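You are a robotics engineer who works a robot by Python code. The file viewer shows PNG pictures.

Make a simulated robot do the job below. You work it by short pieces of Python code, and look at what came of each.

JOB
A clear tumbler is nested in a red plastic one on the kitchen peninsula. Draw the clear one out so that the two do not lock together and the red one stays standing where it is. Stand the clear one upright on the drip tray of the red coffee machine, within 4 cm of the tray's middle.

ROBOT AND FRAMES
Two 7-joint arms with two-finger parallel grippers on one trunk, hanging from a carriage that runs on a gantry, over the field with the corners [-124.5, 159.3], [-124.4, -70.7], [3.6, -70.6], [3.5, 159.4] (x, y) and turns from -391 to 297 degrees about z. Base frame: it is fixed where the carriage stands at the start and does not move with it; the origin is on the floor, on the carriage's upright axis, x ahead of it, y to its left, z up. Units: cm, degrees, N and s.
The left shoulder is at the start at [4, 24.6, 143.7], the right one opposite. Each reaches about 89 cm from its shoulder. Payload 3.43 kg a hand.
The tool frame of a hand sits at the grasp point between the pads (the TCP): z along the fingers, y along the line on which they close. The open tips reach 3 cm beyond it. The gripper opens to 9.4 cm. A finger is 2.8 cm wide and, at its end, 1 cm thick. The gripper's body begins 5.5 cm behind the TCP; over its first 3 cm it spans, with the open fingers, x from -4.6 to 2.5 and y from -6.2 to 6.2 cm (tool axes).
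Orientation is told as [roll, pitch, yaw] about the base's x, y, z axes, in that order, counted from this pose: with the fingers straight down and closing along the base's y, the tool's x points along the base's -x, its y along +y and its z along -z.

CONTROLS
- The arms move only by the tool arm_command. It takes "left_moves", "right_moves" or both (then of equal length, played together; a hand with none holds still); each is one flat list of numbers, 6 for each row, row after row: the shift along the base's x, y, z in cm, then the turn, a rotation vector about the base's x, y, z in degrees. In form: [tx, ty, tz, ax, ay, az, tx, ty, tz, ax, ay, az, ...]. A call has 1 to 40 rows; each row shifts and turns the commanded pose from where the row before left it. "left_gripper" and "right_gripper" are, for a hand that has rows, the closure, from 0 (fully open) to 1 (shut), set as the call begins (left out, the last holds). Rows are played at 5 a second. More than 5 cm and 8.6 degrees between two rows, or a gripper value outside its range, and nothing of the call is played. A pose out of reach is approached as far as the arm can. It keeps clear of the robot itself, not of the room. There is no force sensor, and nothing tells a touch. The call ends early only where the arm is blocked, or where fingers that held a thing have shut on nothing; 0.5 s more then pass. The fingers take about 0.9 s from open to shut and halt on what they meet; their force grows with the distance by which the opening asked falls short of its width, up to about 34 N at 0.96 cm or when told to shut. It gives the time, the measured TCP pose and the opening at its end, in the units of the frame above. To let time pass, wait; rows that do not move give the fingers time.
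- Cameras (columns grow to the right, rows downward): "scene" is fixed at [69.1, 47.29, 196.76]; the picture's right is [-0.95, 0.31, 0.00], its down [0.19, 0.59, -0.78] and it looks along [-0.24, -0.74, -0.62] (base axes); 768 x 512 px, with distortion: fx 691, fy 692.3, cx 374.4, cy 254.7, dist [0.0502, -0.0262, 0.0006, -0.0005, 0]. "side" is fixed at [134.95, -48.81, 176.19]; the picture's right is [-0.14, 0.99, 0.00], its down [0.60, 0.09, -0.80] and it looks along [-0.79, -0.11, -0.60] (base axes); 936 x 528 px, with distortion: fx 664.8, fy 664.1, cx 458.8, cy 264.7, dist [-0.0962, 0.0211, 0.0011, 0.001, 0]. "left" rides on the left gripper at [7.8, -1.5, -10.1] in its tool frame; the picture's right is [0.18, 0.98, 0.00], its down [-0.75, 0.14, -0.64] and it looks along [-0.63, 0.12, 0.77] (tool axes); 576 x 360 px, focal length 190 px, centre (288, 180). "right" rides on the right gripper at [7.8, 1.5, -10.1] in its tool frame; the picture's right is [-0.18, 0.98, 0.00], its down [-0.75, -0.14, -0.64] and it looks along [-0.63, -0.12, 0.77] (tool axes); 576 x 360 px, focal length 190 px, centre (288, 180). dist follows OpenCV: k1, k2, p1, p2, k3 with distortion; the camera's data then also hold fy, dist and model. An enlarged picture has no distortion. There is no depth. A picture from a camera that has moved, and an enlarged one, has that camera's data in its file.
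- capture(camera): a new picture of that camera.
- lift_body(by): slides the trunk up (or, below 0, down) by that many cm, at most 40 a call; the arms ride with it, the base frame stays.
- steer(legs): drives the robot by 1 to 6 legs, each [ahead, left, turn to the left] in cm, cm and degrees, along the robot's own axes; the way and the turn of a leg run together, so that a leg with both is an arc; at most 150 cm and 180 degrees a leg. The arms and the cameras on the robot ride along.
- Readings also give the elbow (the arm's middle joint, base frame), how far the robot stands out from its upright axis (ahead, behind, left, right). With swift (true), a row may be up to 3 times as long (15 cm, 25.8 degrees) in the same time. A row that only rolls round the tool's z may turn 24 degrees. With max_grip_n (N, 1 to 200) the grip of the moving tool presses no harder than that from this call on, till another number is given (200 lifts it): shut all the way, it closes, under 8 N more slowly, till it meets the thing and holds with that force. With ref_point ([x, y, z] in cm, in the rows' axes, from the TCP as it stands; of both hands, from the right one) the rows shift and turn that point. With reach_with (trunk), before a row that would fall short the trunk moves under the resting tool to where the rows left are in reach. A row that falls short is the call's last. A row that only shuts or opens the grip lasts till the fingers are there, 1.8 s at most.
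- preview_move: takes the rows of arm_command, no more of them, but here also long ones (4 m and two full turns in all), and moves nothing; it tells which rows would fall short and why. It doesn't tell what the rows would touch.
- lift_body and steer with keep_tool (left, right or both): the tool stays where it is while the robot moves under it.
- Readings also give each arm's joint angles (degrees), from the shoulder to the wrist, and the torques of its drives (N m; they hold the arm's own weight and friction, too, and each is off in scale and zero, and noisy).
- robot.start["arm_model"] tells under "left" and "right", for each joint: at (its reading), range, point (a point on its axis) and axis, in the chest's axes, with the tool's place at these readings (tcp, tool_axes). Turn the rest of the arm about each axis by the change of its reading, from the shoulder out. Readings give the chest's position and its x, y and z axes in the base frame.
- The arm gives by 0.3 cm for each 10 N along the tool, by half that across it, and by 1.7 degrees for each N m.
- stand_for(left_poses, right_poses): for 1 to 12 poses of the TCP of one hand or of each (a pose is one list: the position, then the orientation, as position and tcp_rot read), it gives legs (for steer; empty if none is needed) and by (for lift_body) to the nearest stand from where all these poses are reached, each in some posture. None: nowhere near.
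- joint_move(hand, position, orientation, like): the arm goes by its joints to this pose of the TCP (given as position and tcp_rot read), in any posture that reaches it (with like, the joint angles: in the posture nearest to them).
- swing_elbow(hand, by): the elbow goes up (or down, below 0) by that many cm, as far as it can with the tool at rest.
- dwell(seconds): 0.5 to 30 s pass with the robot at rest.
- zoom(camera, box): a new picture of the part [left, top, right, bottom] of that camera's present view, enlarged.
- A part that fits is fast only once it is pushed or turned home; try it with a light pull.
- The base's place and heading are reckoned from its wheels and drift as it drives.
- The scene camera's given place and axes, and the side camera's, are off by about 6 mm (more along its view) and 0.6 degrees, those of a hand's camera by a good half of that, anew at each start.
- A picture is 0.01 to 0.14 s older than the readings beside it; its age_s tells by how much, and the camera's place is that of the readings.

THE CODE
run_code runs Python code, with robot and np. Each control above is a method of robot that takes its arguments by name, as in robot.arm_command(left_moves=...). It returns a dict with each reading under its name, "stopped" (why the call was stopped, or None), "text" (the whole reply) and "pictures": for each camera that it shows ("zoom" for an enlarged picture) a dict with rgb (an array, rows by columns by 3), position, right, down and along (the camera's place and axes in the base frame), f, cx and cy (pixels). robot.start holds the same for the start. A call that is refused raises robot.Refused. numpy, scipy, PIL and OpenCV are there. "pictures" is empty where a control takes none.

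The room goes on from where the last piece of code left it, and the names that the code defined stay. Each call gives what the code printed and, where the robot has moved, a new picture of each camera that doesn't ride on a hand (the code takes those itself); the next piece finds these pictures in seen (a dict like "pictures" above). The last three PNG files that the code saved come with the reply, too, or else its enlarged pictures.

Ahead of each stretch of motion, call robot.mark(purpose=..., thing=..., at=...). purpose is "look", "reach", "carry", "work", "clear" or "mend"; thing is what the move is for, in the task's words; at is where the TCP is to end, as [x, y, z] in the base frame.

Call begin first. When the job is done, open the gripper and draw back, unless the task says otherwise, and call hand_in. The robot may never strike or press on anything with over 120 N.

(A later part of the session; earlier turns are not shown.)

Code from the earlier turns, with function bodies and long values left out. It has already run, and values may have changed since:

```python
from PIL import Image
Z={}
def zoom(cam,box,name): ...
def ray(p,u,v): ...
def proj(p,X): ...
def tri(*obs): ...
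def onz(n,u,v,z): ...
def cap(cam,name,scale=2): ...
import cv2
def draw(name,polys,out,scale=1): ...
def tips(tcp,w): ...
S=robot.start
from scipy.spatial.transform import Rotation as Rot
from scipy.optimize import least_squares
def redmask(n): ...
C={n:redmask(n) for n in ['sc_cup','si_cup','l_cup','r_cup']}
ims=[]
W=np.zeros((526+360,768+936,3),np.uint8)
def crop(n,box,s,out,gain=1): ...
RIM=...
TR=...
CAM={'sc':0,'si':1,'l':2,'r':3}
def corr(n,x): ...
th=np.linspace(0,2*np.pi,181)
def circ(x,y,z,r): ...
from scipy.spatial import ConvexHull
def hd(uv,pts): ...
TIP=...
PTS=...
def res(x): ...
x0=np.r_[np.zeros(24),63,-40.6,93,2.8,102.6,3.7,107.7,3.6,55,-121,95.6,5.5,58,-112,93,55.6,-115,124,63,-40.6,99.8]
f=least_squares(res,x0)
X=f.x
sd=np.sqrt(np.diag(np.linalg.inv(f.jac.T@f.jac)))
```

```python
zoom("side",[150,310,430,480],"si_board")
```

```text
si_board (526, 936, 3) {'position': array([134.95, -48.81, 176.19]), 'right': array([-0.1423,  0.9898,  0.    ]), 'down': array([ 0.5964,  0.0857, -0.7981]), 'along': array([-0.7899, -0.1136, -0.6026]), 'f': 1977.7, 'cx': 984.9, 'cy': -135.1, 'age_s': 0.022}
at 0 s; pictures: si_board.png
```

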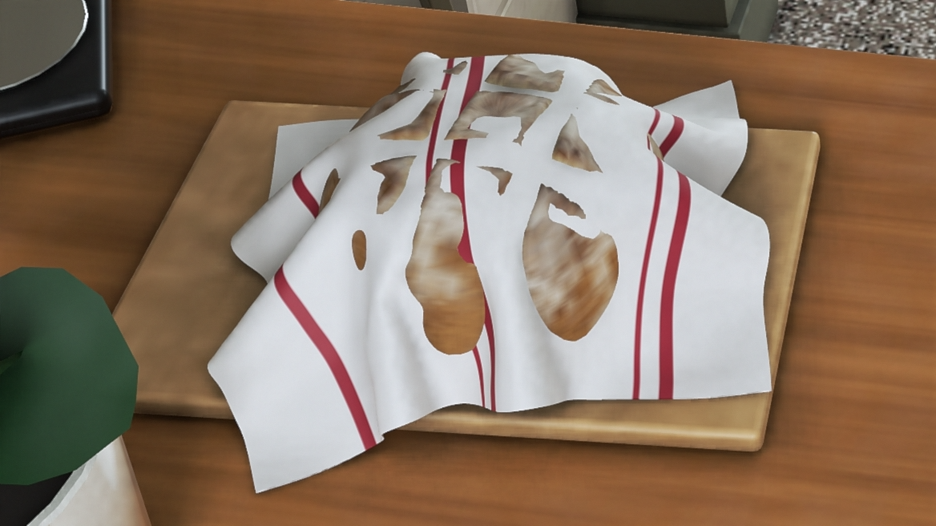

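```python
Z0=dict(Z)
def cz(n): return corr(n,X)
def tri(*obs):
    A=np.zeros((3,3));b=np.zeros(3);rs=[]
    for n,u,v in obs:
        o,d=ray(cz(n),u,v);M=np.eye(3)-np.outer(d,d);A+=M;b+=M@o;rs.append((o,M))
    P=np.linalg.solve(A,b)
    return P.round(2),[round(float(np.linalg.norm(M@(P-o))),2) for o,M in rs]
def onz(n,u,v,z):
    o,d=ray(cz(n),u,v);return (o+d*(z-o[2])/d[2]).round(2)
print('lamp hub',tri(('sc_lamp',153,64),('si_lamp',283,175)))
print('mantel corner',tri(('sc_lamp',487,286),('si_lamp',692,265)),tri(('sc_lamp',418,219),('si_lamp',545,256)))
print('plant stem',tri(('sc_lamp',557,150),('si_lamp',655,118)))
print('leaf',tri(('sc_lamp',520,60),('si_lamp',650,78)))
print('loaf',tri(('sc_board',308,161),('si_board',519,144)),tri(('sc_board',362,178),('si_board',573,114)),tri(('sc_board',447,132),('si_board',505,57)))
print('board',tri(('sc_board',442,64),('si_board',230,101)),tri(('sc_board',584,382),('si_board',817,133)),tri(('sc_board',218,477),('si_board',761,440)))
print('towel corner',tri(('sc_board',638,312),('si_board',731,80)))
print('spout bot',tri(('sc_mach',412,276),('si_mach',273,263)))
print('head corner',tri(('sc_mach',365,211),('si_mach',279,194)))
print('base corner',tri(('sc_tray',290,405),('si_mach',402,443)),tri(('sc_tray',590,265),('si_mach',398,360)))
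print('counter edge',onz('sc_tray',474,0,91.6),onz('sc_board',767,470,91.6),onz('si_cup',900,131,91.6))
print('column front', onz('sc_tray',160,224,93.5),onz('sc_tray',326,151,93.5))
for z in (125,128,131): print(z,onz('si_lamp',122,125,z),onz('si_lamp',396,97,z),onz('si_lamp',270,149,z),onz('sc_lamp',63,22,z),onz('sc_lamp',242,22,z),onz('sc_lamp',152,51,z))
R0=np.diag([-1.,1,-1])
def RT(rpy): return Rot.from_euler('xyz',rpy,degrees=True).as_matrix()@R0
def rpy(R): return Rot.from_matrix(R@R0.T).as_euler('xyz',degrees=True)
def fk(h,q):
    m=S['arm_model'][h];R=np.eye(3);t=np.zeros(3);pts=[]
    for i in range(7):
        p=np.array(m['point'][i]);a=np.array(m['axis'][i]);a=a/np.linalg.norm(a)
        pts.append(R@p+t)
        Ri=Rot.from_rotvec(a*np.radians(q[i]-m['at'][i])).as_matrix()
        t=t+R@(p-Ri@p);R=R@Ri
    return R@np.array(m['tcp'])+t,R@np.array(m['tool_axes']).T,np.array(pts)
print(RT([0,-70,-20]).round(2))
```

```text
lamp hub (array([   6.22, -134.17,  122.36]), [0.1, 0.1])
mantel corner (array([ -40.37, -103.13,   92.42]), [0.2, 0.2]) (array([ -39.91, -125.75,   92.78]), [0.05, 0.05])
plant stem (array([ -54.04, -111.12,  109.8 ]), [0.3, 0.3])
leaf (array([ -41.28, -107.73,  123.36]), [3.85, 3.85])
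loaf (array([ 66.78, -82.9 , 103.15]), [0.07, 0.07]) (array([ 63.9 , -80.97, 102.71]), [0.0, 0.0]) (array([ 58.09, -87.02, 100.61]), [0.04, 0.04])
board (array([  56.19, -106.11,   92.7 ]), [0.04, 0.04]) (array([ 53.58, -70.56,  92.63]), [0.04, 0.04]) (array([ 75.19, -68.84,  92.57]), [0.07, 0.07])
towel corner (array([ 48.92, -77.04,  91.68]), [0.03, 0.03])
spout bot (array([  53.73, -122.52,  111.35]), [0.05, 0.05])
head corner (array([  57.94, -115.59,  122.12]), [0.06, 0.06])
base corner (array([  57.21, -113.25,   93.5 ]), [0.0, 0.0]) (array([  44.62, -120.59,   92.75]), [0.07, 0.07])
counter edge [  44.78 -144.85   91.6 ] [ 44.93 -60.92  91.6 ] [ 44.96 -22.91  91.6 ]
column front [  60.03 -127.46   93.5 ] [  53.02 -131.04   93.5 ]
125 [   1.31 -155.43  125.  ] [ -12.54 -129.11  125.  ] [   5.9  -135.03  125.  ] [  16.42 -149.01  125.  ] [ -11.03 -140.62  125.  ] [   6.82 -132.98  125.  ]
128 [   9.17 -149.17  128.  ] [  -3.87 -124.4   128.  ] [  13.49 -129.96  128.  ] [  18.62 -140.83  128.  ] [  -7.69 -132.78  128.  ] [   9.42 -125.46  128.  ]
131 [  17.02 -142.91  131.  ] [   4.8  -119.68  131.  ] [  21.07 -124.9   131.  ] [  20.82 -132.64  131.  ] [  -4.34 -124.94  131.  ] [  12.02 -117.94  131.  ]
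[[-0.32  0.34  0.88]
 [ 0.12  0.94 -0.32]
 [-0.94  0.   -0.34]]
at 0 s; pictures: none, as the robot has not moved
```

```python
from scipy.spatial.transform import Slerp
def bez(P,s):
    P=[np.array(p,float) for p in P]
    while len(P)>1: P=[a*(1-s)+b*s for a,b in zip(P[:-1],P[1:])]
    return P[0]
def ease(t): return 0.5-0.5*np.cos(np.pi*t)
def path(P,Ra,Rb,n,rend=1.0):
    sl=Slerp([0,1],Rot.from_matrix([Ra,Rb]))
    return [(bez(P,ease(i/n)),sl(ease(min(1,i/n/rend))).as_matrix()) for i in range(n+1)]
def rows(ps):
    out=[]
    for (p,R),(q,Q) in zip(ps[:-1],ps[1:]):
        out+=list(q-p)+list(Rot.from_matrix(Q@R.T).as_rotvec(degrees=True))
    return [round(float(v),4) for v in out]
cup=np.array([62.2,-40.48,104.4])
Rg=RT([0,-60,-20]);hd_=np.array([np.cos(np.radians(-20)),np.sin(np.radians(-20)),0])
G=cup-0.6*Rg[:,2]
PRE=G-8.0*hd_+[0,0,1.5]
p0=np.array(S['right_position'])
ps=path([p0,p0+[7,3,-5],PRE-4*hd_+[0,0,1.5],PRE],RT([0,0,0]),Rg,15)
r1=rows(ps);print(np.abs(np.array(r1).reshape(-1,6)).max(0),G,PRE)
r=robot.preview_move(right_moves=r1+list(G-PRE)+[0,0,0]+[0,0,12,0,0,0]);print(r['text'])
Rp=RT([0,-60,-50])
print(robot.stand_for(right_poses=[[53.4,-122.1,101.5,0,-60,-50],[47,-113,104,0,-60,-50]])['text'])
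def ik(h,P,R,chest,q0):
    m=S['arm_model'][h];lo,hi=np.array(m['range']).T
    def f(q):
        p,Q,_=fk(h,q)
        return np.r_[p+chest-P,Rot.from_matrix(Q@R.T).as_rotvec(degrees=True)*.5,(q-q0)*0.01]
    s=least_squares(f,np.clip(q0,lo+.1,hi-.1),bounds=(lo,hi));return s.x,np.abs(s.fun[:6]).max(),fk(h,s.x)[2]+chest
ch=np.array(S['chest position']);q=np.array(S['right_joint angles'])
for p,R in ps+[(G,Rg),(G+[0,0,12],Rg)]:
    q,e,pts=ik('right',p,R,ch,q);print(q.round(0),round(e,2),pts[3].round(0),pts[4].round(0))
for dy in (-45,-52,-60):
    qq=q.copy()
    for p,R in path([G+[0,dy,12],[45,-110,106],[53.4,-122.1,101.5]],Rg,Rp,8):
        qq,e,pts=ik('right',p,R,ch+[0,dy,0],qq)
    print(dy,qq.round(0),round(e,2),pts[3].round(0),pts[4].round(0))
```

```text
[2.2437 0.7561 1.5964 1.0942 6.2055 1.8952] [ 61.71172139 -40.30228112 104.7       ] [ 54.19418042 -37.56611997 106.2       ]
right hand would fall short: row 12, 13, 14, 15, 16, 17 (row 12: joint 1, 2 at its end (1 is at the shoulder); short by 0.3 cm and 1.0 degrees; another posture of the arm reaches the last pose; with reach_with the robot looks for a place from which the rows are in reach)
legs: [[3.24, -45.0, 0.0]]
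by: -20.0
[-19. 110.  12. 126. -72.  10. 133.] 0.0 [ 11. -56. 154.] [ 34. -41. 146.]
[-20. 110.  12. 126. -72.   9. 133.] 0.0 [ 11. -56. 154.] [ 34. -41. 146.]
[-21. 110.  13. 126. -70.   7. 135.] 0.0 [ 11. -56. 154.] [ 34. -41. 145.]
[-24. 110.  14. 127. -67.   3. 137.] 0.0 [ 12. -56. 154.] [ 34. -41. 144.]
[-28. 111.  15. 127. -62.  -2. 139.] 0.0 [ 13. -56. 154.] [ 34. -40. 143.]
[-33. 112.  17. 127. -57.  -9. 142.] 0.0 [ 14. -56. 153.] [ 34. -39. 141.]
[-40. 115.  19. 126. -50. -17. 144.] 0.0 [ 16. -55. 153.] [ 35. -39. 139.]
[-47. 117.  21. 125. -43. -25. 146.] 0.0 [ 18. -54. 153.] [ 35. -38. 137.]
[-54. 120.  23. 123. -37. -33. 148.] 0.0 [ 20. -53. 152.] [ 36. -37. 134.]
[-61. 123.  24. 121. -30. -41. 148.] 0.0 [ 23. -52. 151.] [ 36. -36. 131.]
[-66. 126.  25. 118. -23. -48. 147.] 0.0 [ 24. -51. 150.] [ 37. -36. 129.]
[-66. 137.  16. 116. -14. -52. 156.] 0.02 [ 29. -47. 151.] [ 37. -35. 127.]
[-66. 147.   9. 114. -11. -56. 165.] 0.47 [ 31. -43. 153.] [ 38. -34. 126.]
[-66. 147.   9. 114.  -8. -57. 165.] 1.32 [ 31. -43. 152.] [ 38. -35. 126.]
[-66. 147.   8. 114.  -7. -59. 164.] 1.82 [ 31. -43. 152.] [ 38. -35. 126.]
[-66. 147.   8. 113.  -6. -59. 164.] 1.98 [ 31. -43. 152.] [ 38. -35. 126.]
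[-66. 147.   8. 102.  -5. -46. 162.] 4.2 [ 31. -43. 152.] [ 43. -38. 127.]
[-56. 146.  12. 106. -17. -46. 166.] 0.01 [ 29. -43. 157.] [ 44. -35. 134.]
-45 [-66. 119.   0.  78.  -3. -31. 159.] 5.84 [ 20. -99. 147.] [  35. -107.  125.]
-52 [-66. 123.   1.  86.  -8. -38. 165.] 5.0 [  22. -105.  148.] [  37. -109.  124.]
-60 [-66. 128.   4.  94. -15. -45. 172.] 4.67 [  25. -111.  149.] [  38. -111.  124.]
at 0 s; pictures: scene, side
```

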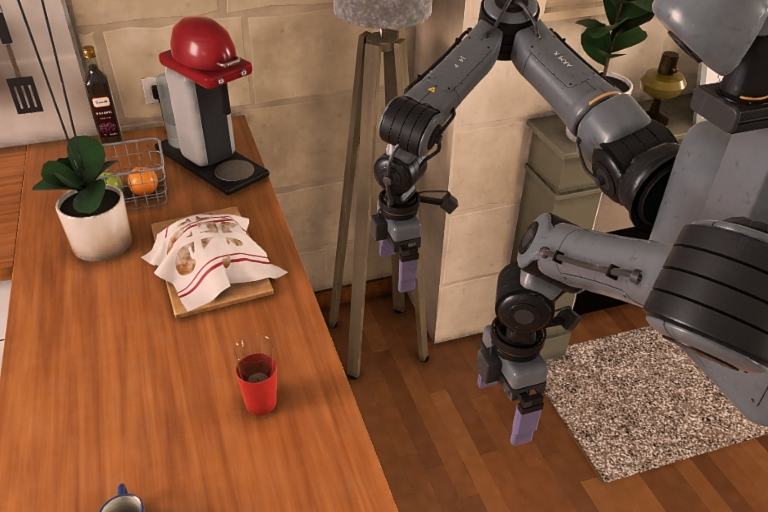

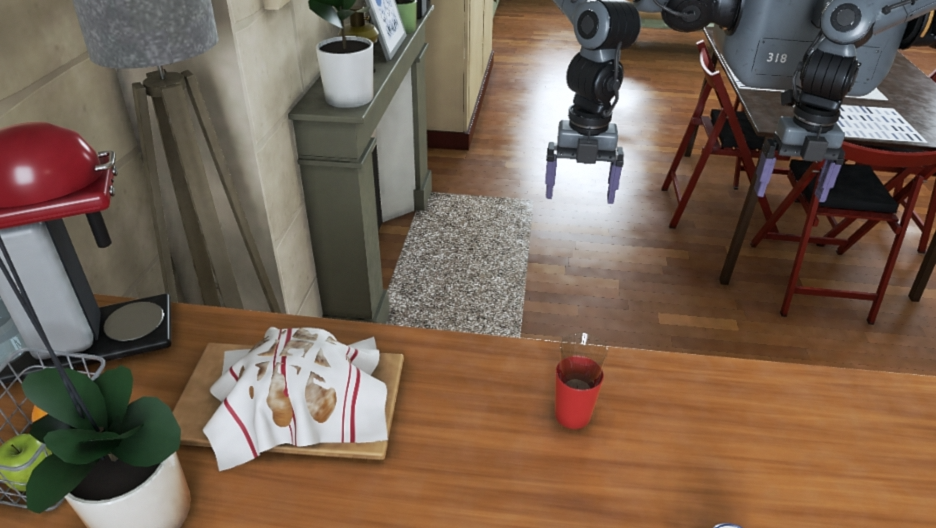

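```python
lo,hi=np.array(S['arm_model']['right']['range']).T
def sim(q,dz,seq,dy=0,verbose=False):
    mm=1e9;em=0
    for p,R in seq:
        q,e,pts=ik('right',p,R,ch+[0,dy,dz],q);mm=min(mm,np.minimum(q-lo,hi-q).min());em=max(em,e)
    print('   ',q.round(0),'margin',round(mm),'err',round(em,2),'elbow',pts[3].round(0),'wrist',pts[4].round(0))
    return q
q0=np.array(S['right_joint angles'])
for dz in (-13,-18):
    print('trunk',dz)
    q=sim(q0,dz,path([p0+[0,0,dz],PRE],RT([0,0,0]),Rg,15))
    q=sim(q,dz,path([PRE,G],Rg,Rg,4));q=sim(q,dz,path([G,G+[0,0,12]],Rg,Rg,4))
    for dy in (-50,):
        sim(q,dz,path([G+[0,dy,12],[45,-110,106],[53.4,-122.1,101.5]],Rg,Rp,8),dy)
rng=np.random.default_rng(0);sol=[]
for k in range(60):
    q,e,pts=ik('right',PRE,Rg,ch,lo+(hi-lo)*rng.random(7))
    if e<.1: sol.append((q,pts))
sol.sort(key=lambda s:s[0][1])
for q,pts in sol: print(q.round(0),pts[3].round(0),np.abs(q-q0).max().round(0))
```

```text
trunk -13
    [-54. 126.  26. 123. -31. -58. 156.] margin 12 err 0.0 elbow [ 23. -51. 141.] wrist [ 37. -34. 123.]
    [-60. 132.  27. 107. -22. -48. 151.] margin 6 err 0.0 elbow [ 26. -49. 140.] wrist [ 43. -37. 121.]
    [-44. 128.  31. 112. -40. -39. 155.] margin 6 err 0.0 elbow [ 21. -50. 145.] wrist [ 43. -36. 133.]
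    [-56. 113.  12.  85. -18. -38. 150.] margin 10 err 0.01 elbow [  17. -105.  136.] wrist [  39. -109.  118.]
trunk -18
    [-46. 126.  27. 126. -42. -52. 163.] margin 9 err 0.0 elbow [ 21. -51. 138.] wrist [ 37. -33. 123.]
    [-52. 131.  27. 110. -29. -44. 154.] margin 9 err 0.0 elbow [ 24. -49. 138.] wrist [ 43. -36. 121.]
    [-37. 129.  31. 112. -45. -33. 157.] margin 14 err 0.0 elbow [ 20. -50. 142.] wrist [ 42. -35. 133.]
    [-42. 110.   8.  88. -24. -37. 146.] margin 15 err 0.02 elbow [  15. -106.  133.] wrist [  39. -109.  118.]
[  3. -23.  28. 110.   5. -43. -26.] [  8. -13. 112.] 159.0
[ -4.  -6.  13. 110.  12. -44.  -9.] [  5. -22. 110.] 142.0
[ -7.   8.   3. 110.  16. -45.   5.] [  3. -29. 110.] 129.0
[ -7.  17.  -4. 110.  19. -47.  14.] [  3. -34. 111.] 119.0
[ -2.  41. -23. 110.  23. -52.  40.] [  6. -46. 117.] 95.0
[  0.  46. -29. 110.  25. -53.  45.] [  7. -48. 119.] 97.0
[  8.  54. -40. 110.  24. -55.  57.] [  9. -51. 123.] 96.0
[  96.   55. -147.  110.    7.  -63.  126.] [ 25. -51. 143.] 159.0
[  94.   56. -145.  110.    9.  -63.  123.] [ 25. -52. 143.] 157.0
[  80.   63. -127.  110.   14.  -62.  107.] [ 21. -54. 139.] 139.0
[ 25.  63. -63. 110.  23. -57.  71.] [ 13. -53. 128.] 95.0
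[  76.   64. -123.  110.   16.  -62.  103.] [ 21. -54. 138.] 135.0
[  75.   64. -122.  110.   16.  -62.  103.] [ 20. -54. 138.] 134.0
[ 31.  64. -70. 110.  22. -58.  76.] [ 14. -54. 129.] 94.0
[  72.   65. -118.  110.   16.  -61.  101.] [ 20. -54. 137.] 130.0
[ 37.  65. -78. 110.  22. -59.  79.] [ 15. -54. 131.] 94.0
[  64.   66. -109.  110.   19.  -61.   95.] [ 19. -54. 135.] 121.0
[  64.   66. -108.  110.   18.  -61.   95.] [ 19. -54. 135.] 120.0
[ 44.  66. -86. 110.  21. -59.  83.] [ 16. -54. 132.] 98.0
[  60.   66. -104.  110.   18.  -60.   93.] [ 18. -54. 135.] 116.0
[  59.   66. -103.  110.   19.  -60.   92.] [ 18. -54. 134.] 115.0
[ 52.  66. -95. 110.  20. -60.  88.] [ 17. -54. 133.] 107.0
[ 50.  66. -93. 110.  20. -60.  87.] [ 17. -54. 133.] 105.0
[ 50.  66. -92. 110.  20. -60.  87.] [ 17. -54. 133.] 104.0
at 0 s; pictures: none, as the robot has not moved
```

```python
for PREx in (PRE, G-11*hd_+[0,0,3]):
  for like in ([-2,41,-23,110,23,-52,40],[8,54,-40,110,24,-55,57]):
    q1,e,pts=ik('right',PREx,Rg,ch,np.array(like,float))
    print(PREx.round(1),q1.round(0))
    for s in np.linspace(0,1,9):
        p,R,pts=fk('right',q0+(q1-q0)*s);print('  ',(p+ch).round(1),R[:,2].round(2),(pts[3]+ch).round(0))
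    q=sim(q1,0,path([PREx,G],Rg,Rg,4));q=sim(q,0,path([G,G+[0,0,12]],Rg,Rg,4))
    sim(q,0,path([G+[0,-52,12],[45,-110,106],[53.4,-122.1,101.5]],Rg,Rp,8),-52)
```

```text
[ 54.2 -37.6 106.2] [ -2.  41. -23. 110.  24. -52.  39.]
   [ 34.7 -42.2 119.3] [ 0.  0. -1.] [ 11. -56. 154.]
   [ 39.3 -40.3 116.8] [ 0.22  0.15 -0.96] [  9. -58. 149.]
   [ 43.9 -38.9 115.5] [ 0.44  0.24 -0.86] [  7. -58. 144.]
   [ 48.1 -38.3 114.9] [ 0.63  0.26 -0.73] [  6. -58. 139.]
   [ 51.5 -38.5 114.4] [ 0.78  0.2  -0.59] [  5. -57. 134.]
   [ 53.8 -39.1 113.5] [ 0.87  0.09 -0.48] [  5. -56. 130.]
   [ 54.9 -39.5 111.9] [ 0.9  -0.05 -0.43] [  5. -53. 125.]
   [ 55.  -39.2 109.4] [ 0.88 -0.19 -0.43] [  5. -50. 121.]
   [ 54.2 -37.6 106.2] [ 0.81 -0.3  -0.5 ] [  6. -46. 117.]
    [  9.  36. -21.  93.  12. -46.  43.] margin 34 err 0.0 elbow [ 11. -44. 116.] wrist [ 39. -36. 113.]
    [ 11.  36.  -9. 107.  -3. -61.  45.] margin 37 err 0.0 elbow [ 12. -44. 117.] wrist [ 39. -37. 124.]
    [  4.  40.   1.  71.  11. -39.  49.] margin 35 err 0.0 elbow [  9. -98. 118.] wrist [  36. -107.  111.]
[ 54.2 -37.6 106.2] [  8.  54. -41. 110.  25. -55.  56.]
   [ 34.7 -42.2 119.3] [ 0.  0. -1.] [ 11. -56. 154.]
   [ 39.  -41.2 116.7] [ 0.22  0.12 -0.97] [  9. -58. 150.]
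   [ 43.4 -40.4 115.1] [ 0.42  0.18 -0.89] [  8. -58. 146.]
   [ 47.3 -40.1 114.1] [ 0.6   0.19 -0.77] [  7. -58. 142.]
   [ 50.5 -40.1 113.2] [ 0.74  0.14 -0.66] [  6. -58. 138.]
   [ 52.8 -40.3 112.1] [ 0.83  0.05 -0.55] [  7. -57. 134.]
   [ 54.2 -40.1 110.6] [ 0.87 -0.07 -0.49] [  7. -55. 130.]
   [ 54.6 -39.4 108.6] [ 0.86 -0.2  -0.47] [  8. -53. 126.]
   [ 54.2 -37.6 106.2] [ 0.81 -0.3  -0.5 ] [  9. -51. 123.]
    [ 16.  47. -37.  93.  12. -48.  59.] margin 34 err 0.0 elbow [ 13. -48. 121.] wrist [ 39. -37. 114.]
    [ 16.  48. -20. 107. -10. -60.  66.] margin 37 err 0.01 elbow [ 13. -49. 122.] wrist [ 40. -39. 126.]
    [  6.  53. -17.  71.   8. -42.  73.] margin 35 err 0.0 elbow [   9. -103.  123.] wrist [  35. -108.  113.]
[ 51.4 -36.5 107.7] [ -6.  44. -24. 116.  30. -54.  36.]
   [ 34.7 -42.2 119.3] [ 0.  0. -1.] [ 11. -56. 154.]
   [ 39.1 -39.8 116.6] [ 0.22  0.15 -0.96] [  9. -58. 149.]
   [ 43.4 -37.8 115.2] [ 0.44  0.25 -0.86] [  8. -58. 145.]
   [ 47.4 -36.7 114.8] [ 0.64  0.27 -0.72] [  6. -58. 140.]
   [ 50.5 -36.5 114.7] [ 0.79  0.22 -0.58] [  5. -57. 135.]
   [ 52.5 -37.  114.3] [ 0.88  0.1  -0.46] [  5. -56. 130.]
   [ 53.3 -37.6 113.1] [ 0.91 -0.04 -0.41] [  4. -54. 126.]
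   [ 52.9 -37.7 110.8] [ 0.89 -0.19 -0.42] [  4. -51. 122.]
   [ 51.4 -36.5 107.7] [ 0.81 -0.3  -0.5 ] [  4. -47. 118.]
    [  9.  36. -21.  93.  12. -46.  42.] margin 28 err 0.0 elbow [ 11. -43. 116.] wrist [ 39. -36. 113.]
    [ 11.  35.  -9. 107.  -3. -61.  44.] margin 37 err 0.0 elbow [ 12. -44. 117.] wrist [ 39. -37. 124.]
    [  4.  40.   2.  71.  11. -39.  49.] margin 35 err 0.0 elbow [  9. -98. 118.] wrist [  36. -107.  111.]
[ 51.4 -36.5 107.7] [  6.  57. -43. 116.  31. -58.  53.]
   [ 34.7 -42.2 119.3] [ 0.  0. -1.] [ 11. -56. 154.]
   [ 38.9 -40.7 116.6] [ 0.22  0.12 -0.97] [  9. -57. 150.]
   [ 43.  -39.4 115. ] [ 0.43  0.19 -0.88] [  8. -58. 147.]
   [ 46.7 -38.5 114.2] [ 0.61  0.21 -0.76] [  7. -58. 143.]
   [ 49.7 -38.2 113.7] [ 0.75  0.16 -0.64] [  6. -58. 139.]
   [ 51.7 -38.3 113.1] [ 0.85  0.06 -0.53] [  6. -57. 135.]
   [ 52.6 -38.3 112. ] [ 0.88 -0.07 -0.47] [  7. -56. 131.]
   [ 52.5 -37.9 110.2] [ 0.87 -0.19 -0.46] [  7. -54. 127.]
   [ 51.4 -36.5 107.7] [ 0.81 -0.3  -0.5 ] [  8. -52. 124.]
    [ 16.  47. -37.  93.  12. -48.  59.] margin 28 err 0.0 elbow [ 13. -48. 121.] wrist [ 39. -37. 114.]
    [ 16.  48. -20. 107. -10. -60.  66.] margin 37 err 0.01 elbow [ 13. -49. 122.] wrist [ 40. -39. 126.]
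    [  6.  53. -16.  71.   8. -42.  72.] margin 35 err 0.0 elbow [   9. -103.  123.] wrist [  35. -108.  113.]
at 0 s; pictures: none, as the robot has not moved
```

```python
PRE=G-10*hd_+[0,0,2]
robot.mark(purpose="reach",thing="clear tumbler",at=[round(float(v),1) for v in G])
r=robot.joint_move(hand="right",position=[float(v) for v in PRE],orientation=[0,-60,-20],like=[-3,45,-27,114,28,-54,41])
print(r['text']);last=r
cap("right","r_1")
```

```text
time: 3.1
left_position: [31.56, -6.2, 121.37]
left_tcp_rot: [0.0, 0.0, 0.0]
left_width: 9.39
left_joint angles: [126.3, -4.1, -112.6, 115.6, -52.0, 22.5, -149.9]
left_joint torques: [14.33, 1.89, 4.3, -6.56, 0.01, 0.25, 0.07]
left_elbow: [31.66, 19.28, 162.47]
right_position: [52.3, -36.9, 106.68]
right_tcp_rot: [-0.2, -59.9, -19.8]
right_width: 9.42
right_joint angles: [-3.0, 45.3, -27.3, 113.5, 28.2, -53.8, 40.7]
right_joint torques: [8.63, 8.16, 7.25, 6.58, 1.11, 0.72, -0.01]
right_elbow: [5.47, -47.66, 118.76]
trunk travel left (down, up): [-59.0, 19.1]
robot x, y, heading: [0.16, -0.1, 0.1]
stands out: [57.3, 9.4, 30.8, 56.1]
chest position: [0.03, 0.05, 143.6]
chest axes: [[1.0, 0.0, 0.0], [0.0, 1.0, 0.0001], [0.0, -0.0001, 1.0]]
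r_1 (360, 576, 3) {'position': array([ 40.92, -31.15, 105.09]), 'right': array([0.4233, 0.8922, 0.1578]), 'down': array([-0.2141, -0.0708,  0.9743]), 'along': array([ 0.8804, -0.4461,  0.1611]), 'f': 189.5, 'cx': 288.0, 'cy': 180.0, 'age_s': 0.027}
at 3 s; pictures: scene, side, r_1.png
```

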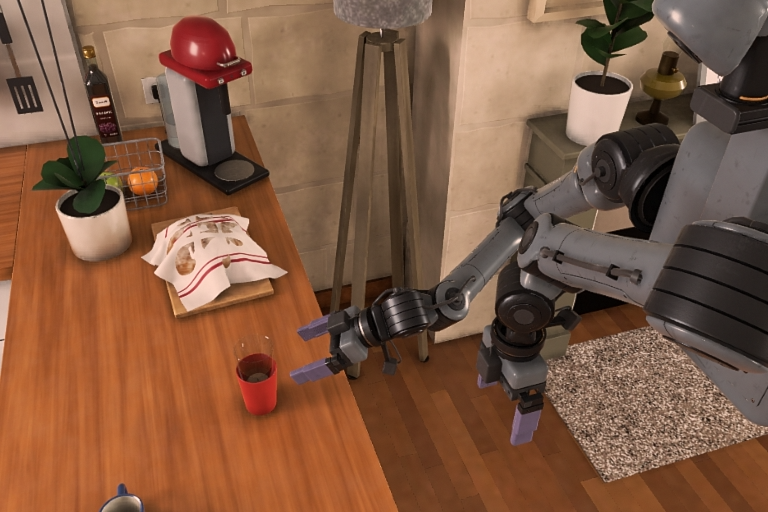

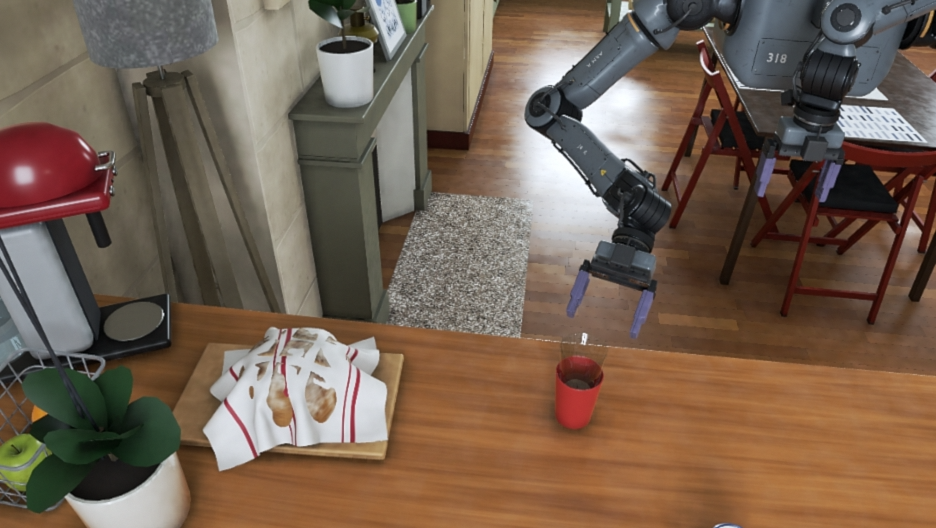

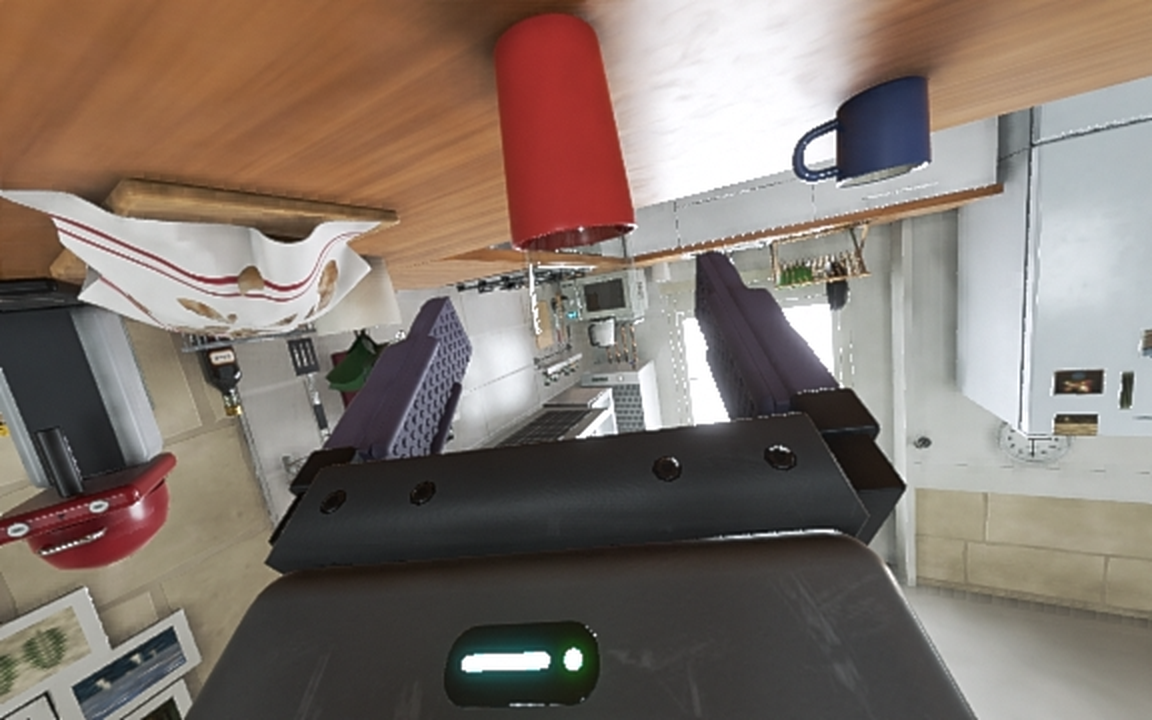

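```python
def zoom(cam,box,name,save=True):
    p=robot.zoom(camera=cam,box=box)["pictures"]["zoom"]; Z[name]=p
    if save: Image.fromarray(p["rgb"]).save(name+".png")
    return p
def draw(name,polys,out,scale=1):
    im=Z[name]['rgb'].copy()
    if scale!=1: im=cv2.resize(im,None,fx=scale,fy=scale,interpolation=cv2.INTER_CUBIC)
    for P in polys:
        uv=proj(cz(name),np.array(P))*scale-0.5
        cv2.polylines(im,[np.round(uv*16).astype(np.int32)],False,(0,255,0),1,cv2.LINE_AA,4)
    Image.fromarray(im).save(out+'.png'); return im
def tips2(r):
    R=RT(r['right_tcp_rot']);p=np.array(r['right_position']);w=r['right_width']
    return [[p+R@[x,s*y,3] for x,y in [(-1.4,w/2),(1.4,w/2),(1.4,w/2+1),(-1.4,w/2+1),(-1.4,w/2)]] for s in (-1,1)]
cx,cy,z0,r0,z1,r1_,z2,r2=X[24:32]
cups=[circ(cx,cy,z0,r0),circ(cx,cy,z1,r1_),circ(cx,cy,z2,r2)]
zoom("right",[190,0,390,200],"r_1z",False);zoom("scene",[220,300,370,420],"sc_1z",False);zoom("side",[530,260,680,435],"si_1z",False)
draw('r_1z',cups+tips2(last),'o1',2);draw('sc_1z',cups+tips2(last),'o2',2);draw('si_1z',cups+tips2(last),'o3',2);
```

```text
at 3 s; pictures: o1.png, o2.png, o3.png
```

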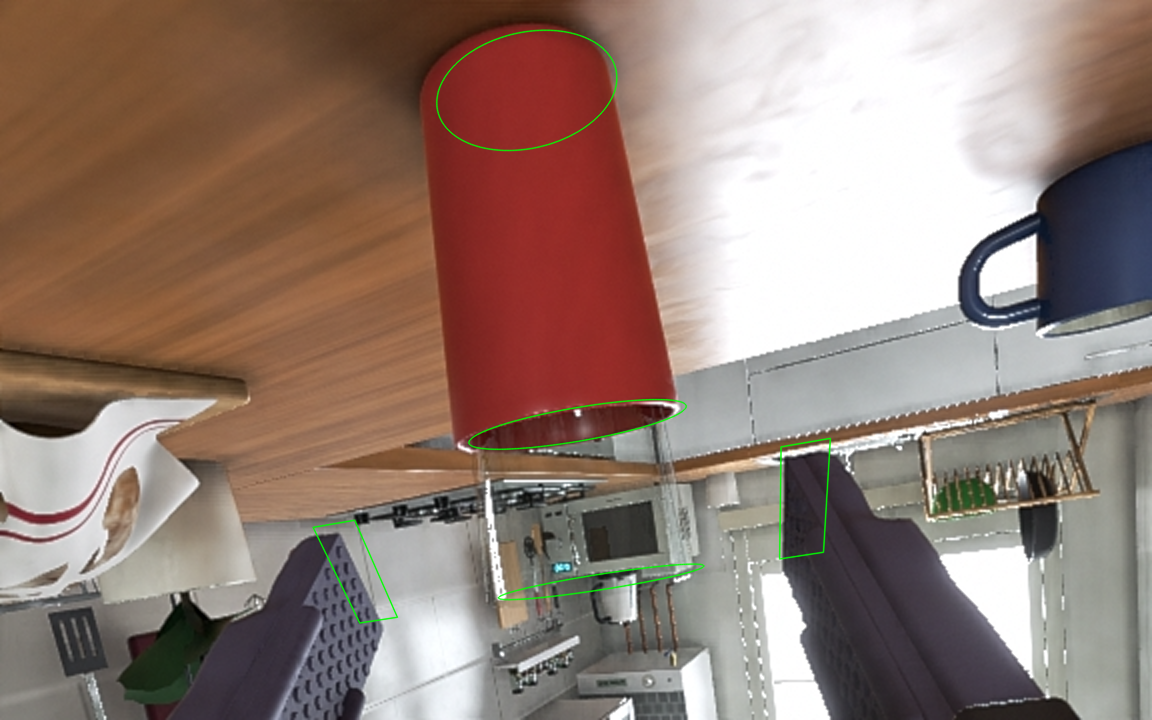

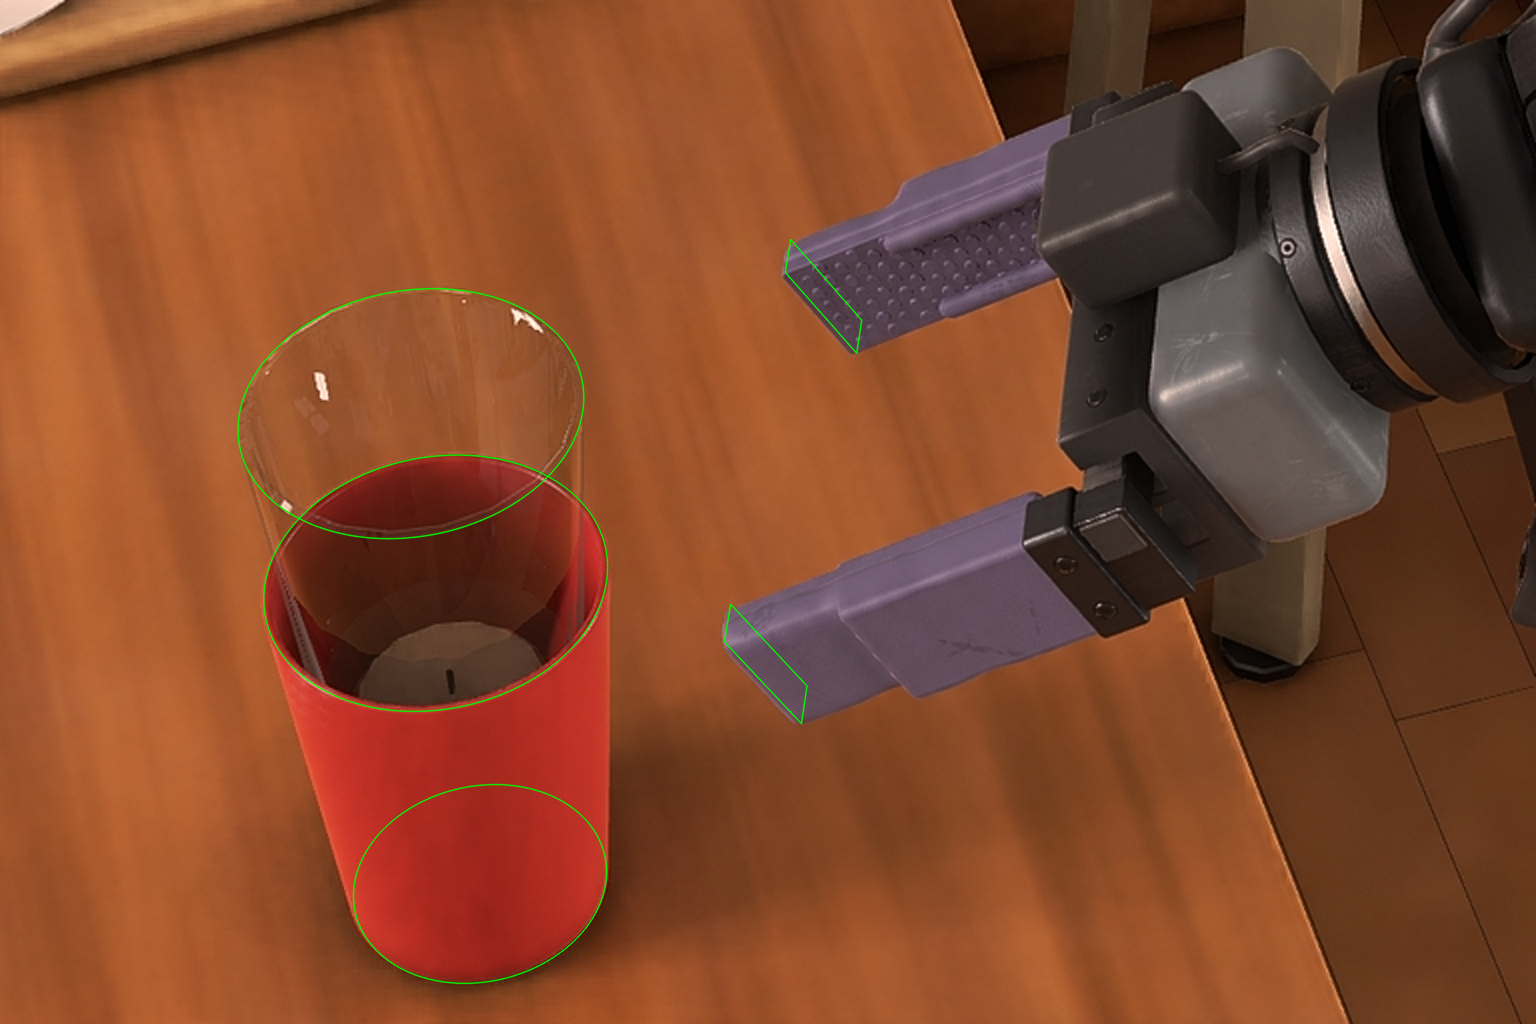

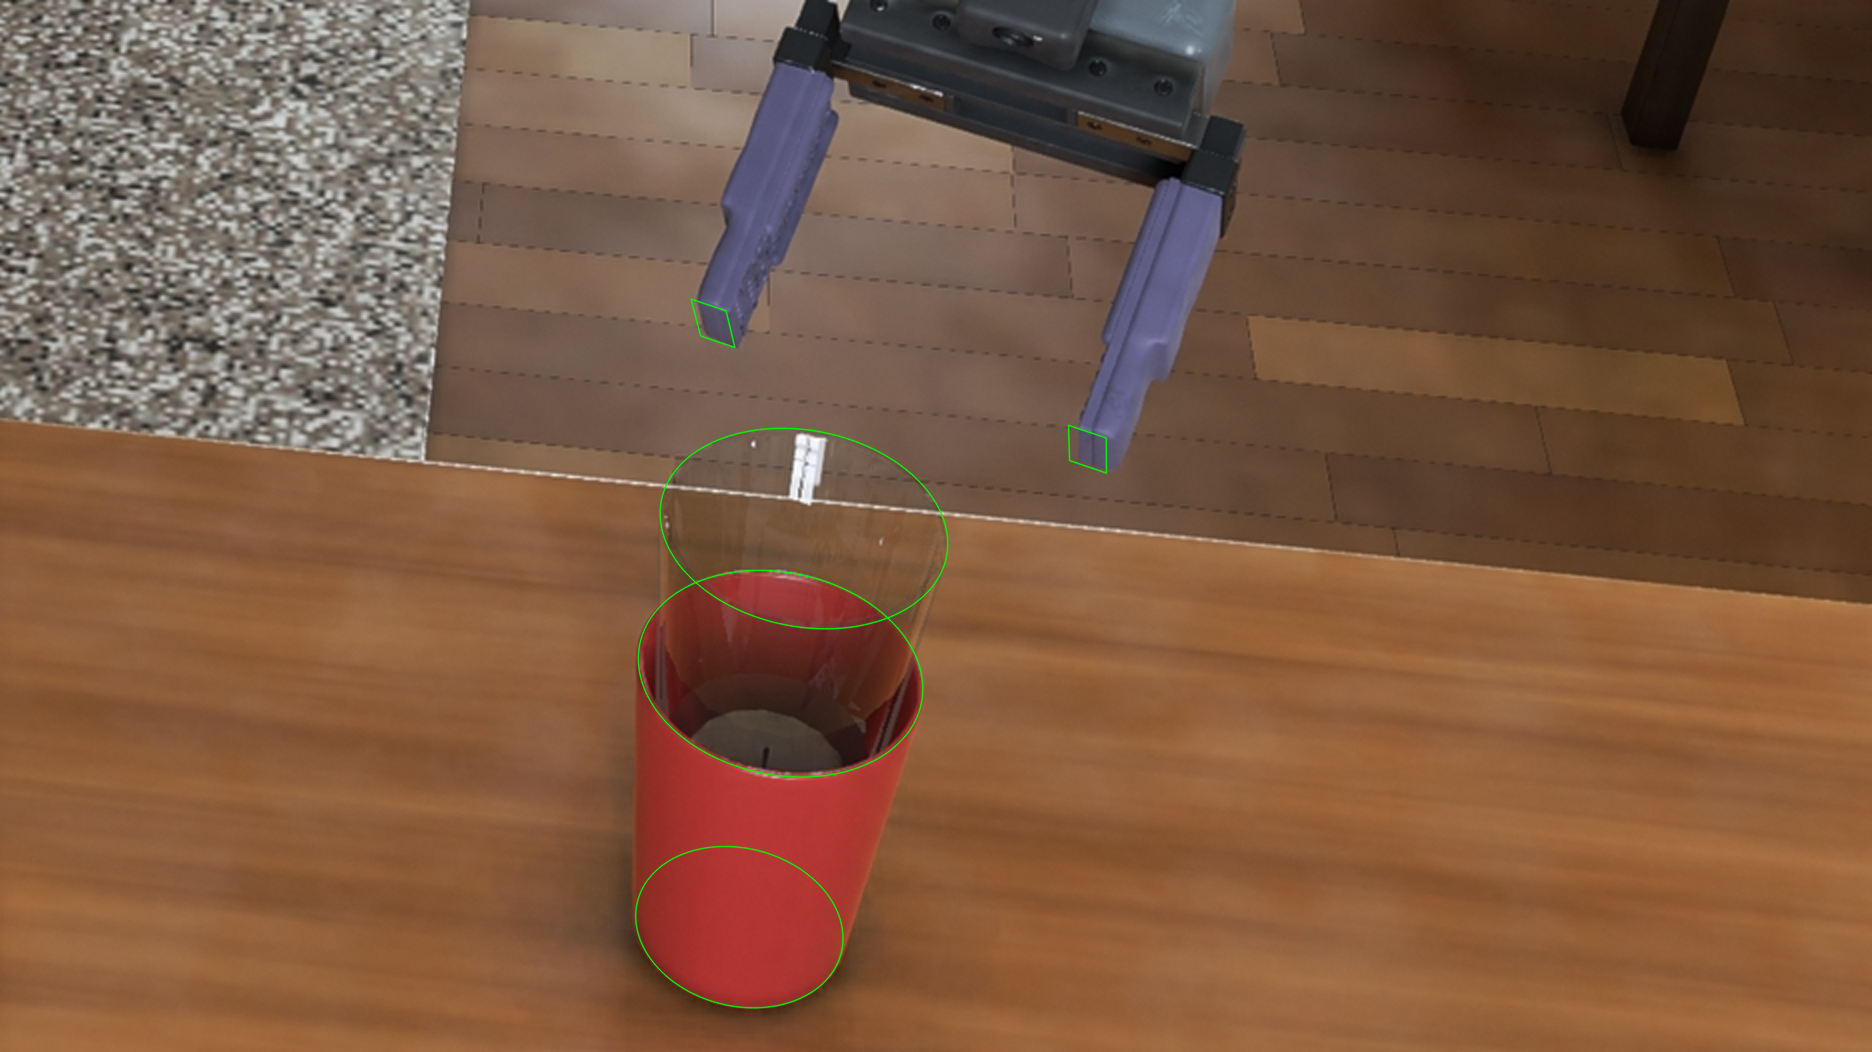

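```python
cup=np.array([62.13,-40.66,104.45])
G=cup-1.1*Rg[:,2]
robot.mark(purpose="reach",thing="clear tumbler",at=[round(float(v),1) for v in G])
ps=path([PRE,G-4*hd_,G],Rg,Rg,8)
r=robot.arm_command(right_moves=rows(ps));last=r
def show(r): print(r['stopped'],r['time'],r['right_position'],r['right_tcp_rot'],r['right_width'],r['right_joint angles'],r['right_joint torques'],r['right_elbow'],r['robot x, y, heading'],r['chest position'])
show(r);print(G)
zoom("right",[130,0,450,240],"r_2z",False);zoom("scene",[205,300,340,420],"sc_2z",False);zoom("side",[520,300,650,435],"si_2z",False)
draw('r_2z',[],'o1',2);draw('sc_2z',[],'o2',1);draw('si_2z',[],'o3',1);
```

```text
None 5.1 [61.23, -40.4, 104.96] [-0.1, -59.9, -19.9] 9.42 [9.0, 38.2, -22.9, 94.7, 11.8, -46.8, 45.4] [11.99, 8.26, 8.04, 6.3, 1.16, 0.69, 0.04] [11.11, -44.6, 117.09] [0.16, -0.1, 0.1] [0.03, 0.05, 143.6]
[ 61.23482255 -40.33418205 105.        ]
at 5 s; pictures: scene, side, o1.png, o2.png, o3.png
```

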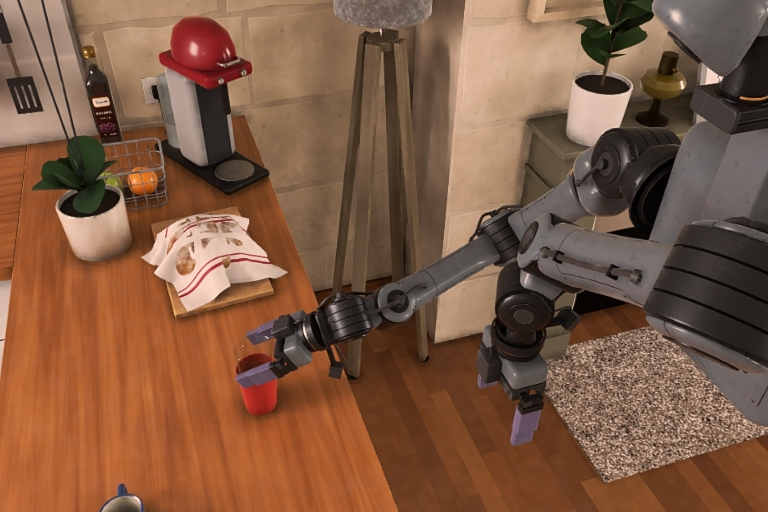

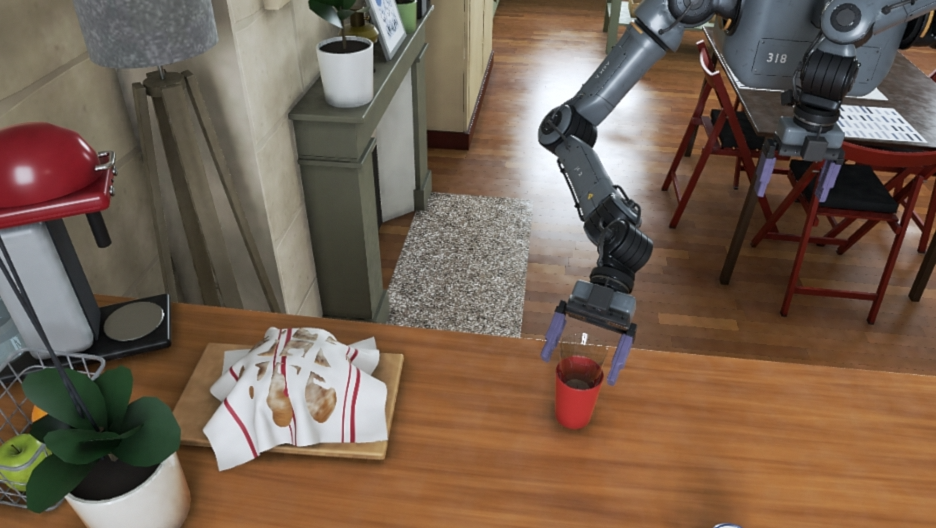

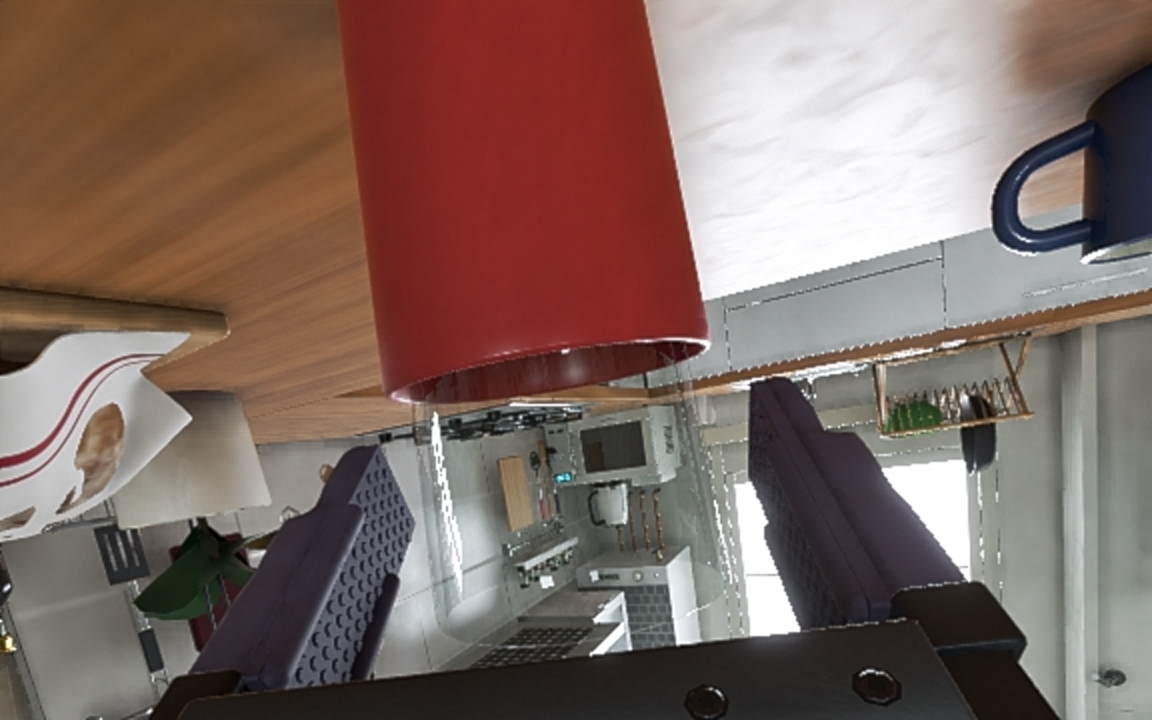

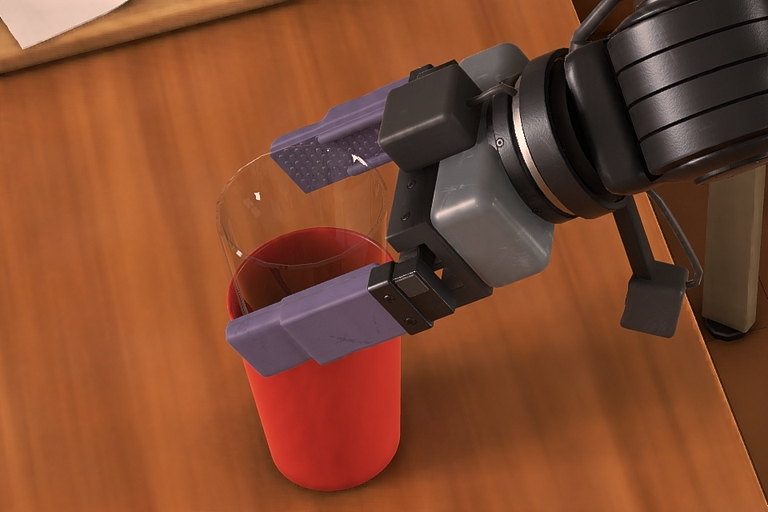

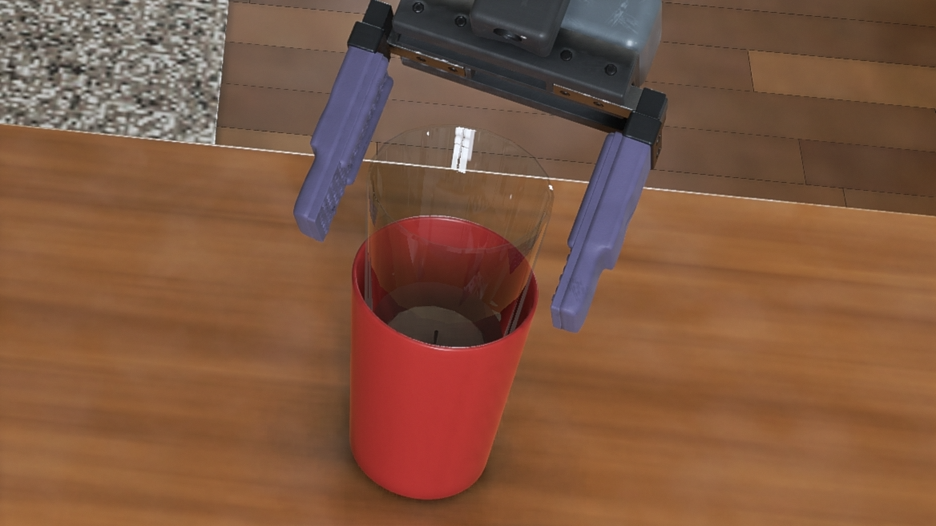

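```python
r=robot.arm_command(right_moves=[0]*6,right_gripper=1,max_grip_n=14);last=r;show(r)
zoom("right",[130,0,450,240],"r_3z",False);zoom("scene",[205,300,340,420],"sc_3z",False);zoom("side",[520,300,650,435],"si_3z",False)
draw('r_3z',[],'o1',2);draw('sc_3z',cups,'o2',1);draw('si_3z',cups,'o3',1);
```

```text
None 6.8 [61.24, -40.39, 104.97] [-0.1, -59.9, -19.9] 7.24 [9.0, 38.2, -22.9, 94.7, 11.9, -46.8, 45.4] [12.61, 8.58, 7.3, 6.26, 1.29, 0.57, -0.05] [11.11, -44.6, 117.09] [0.16, -0.1, 0.1] [0.03, 0.05, 143.6]
at 7 s; pictures: scene, side, o1.png, o2.png, o3.png
```

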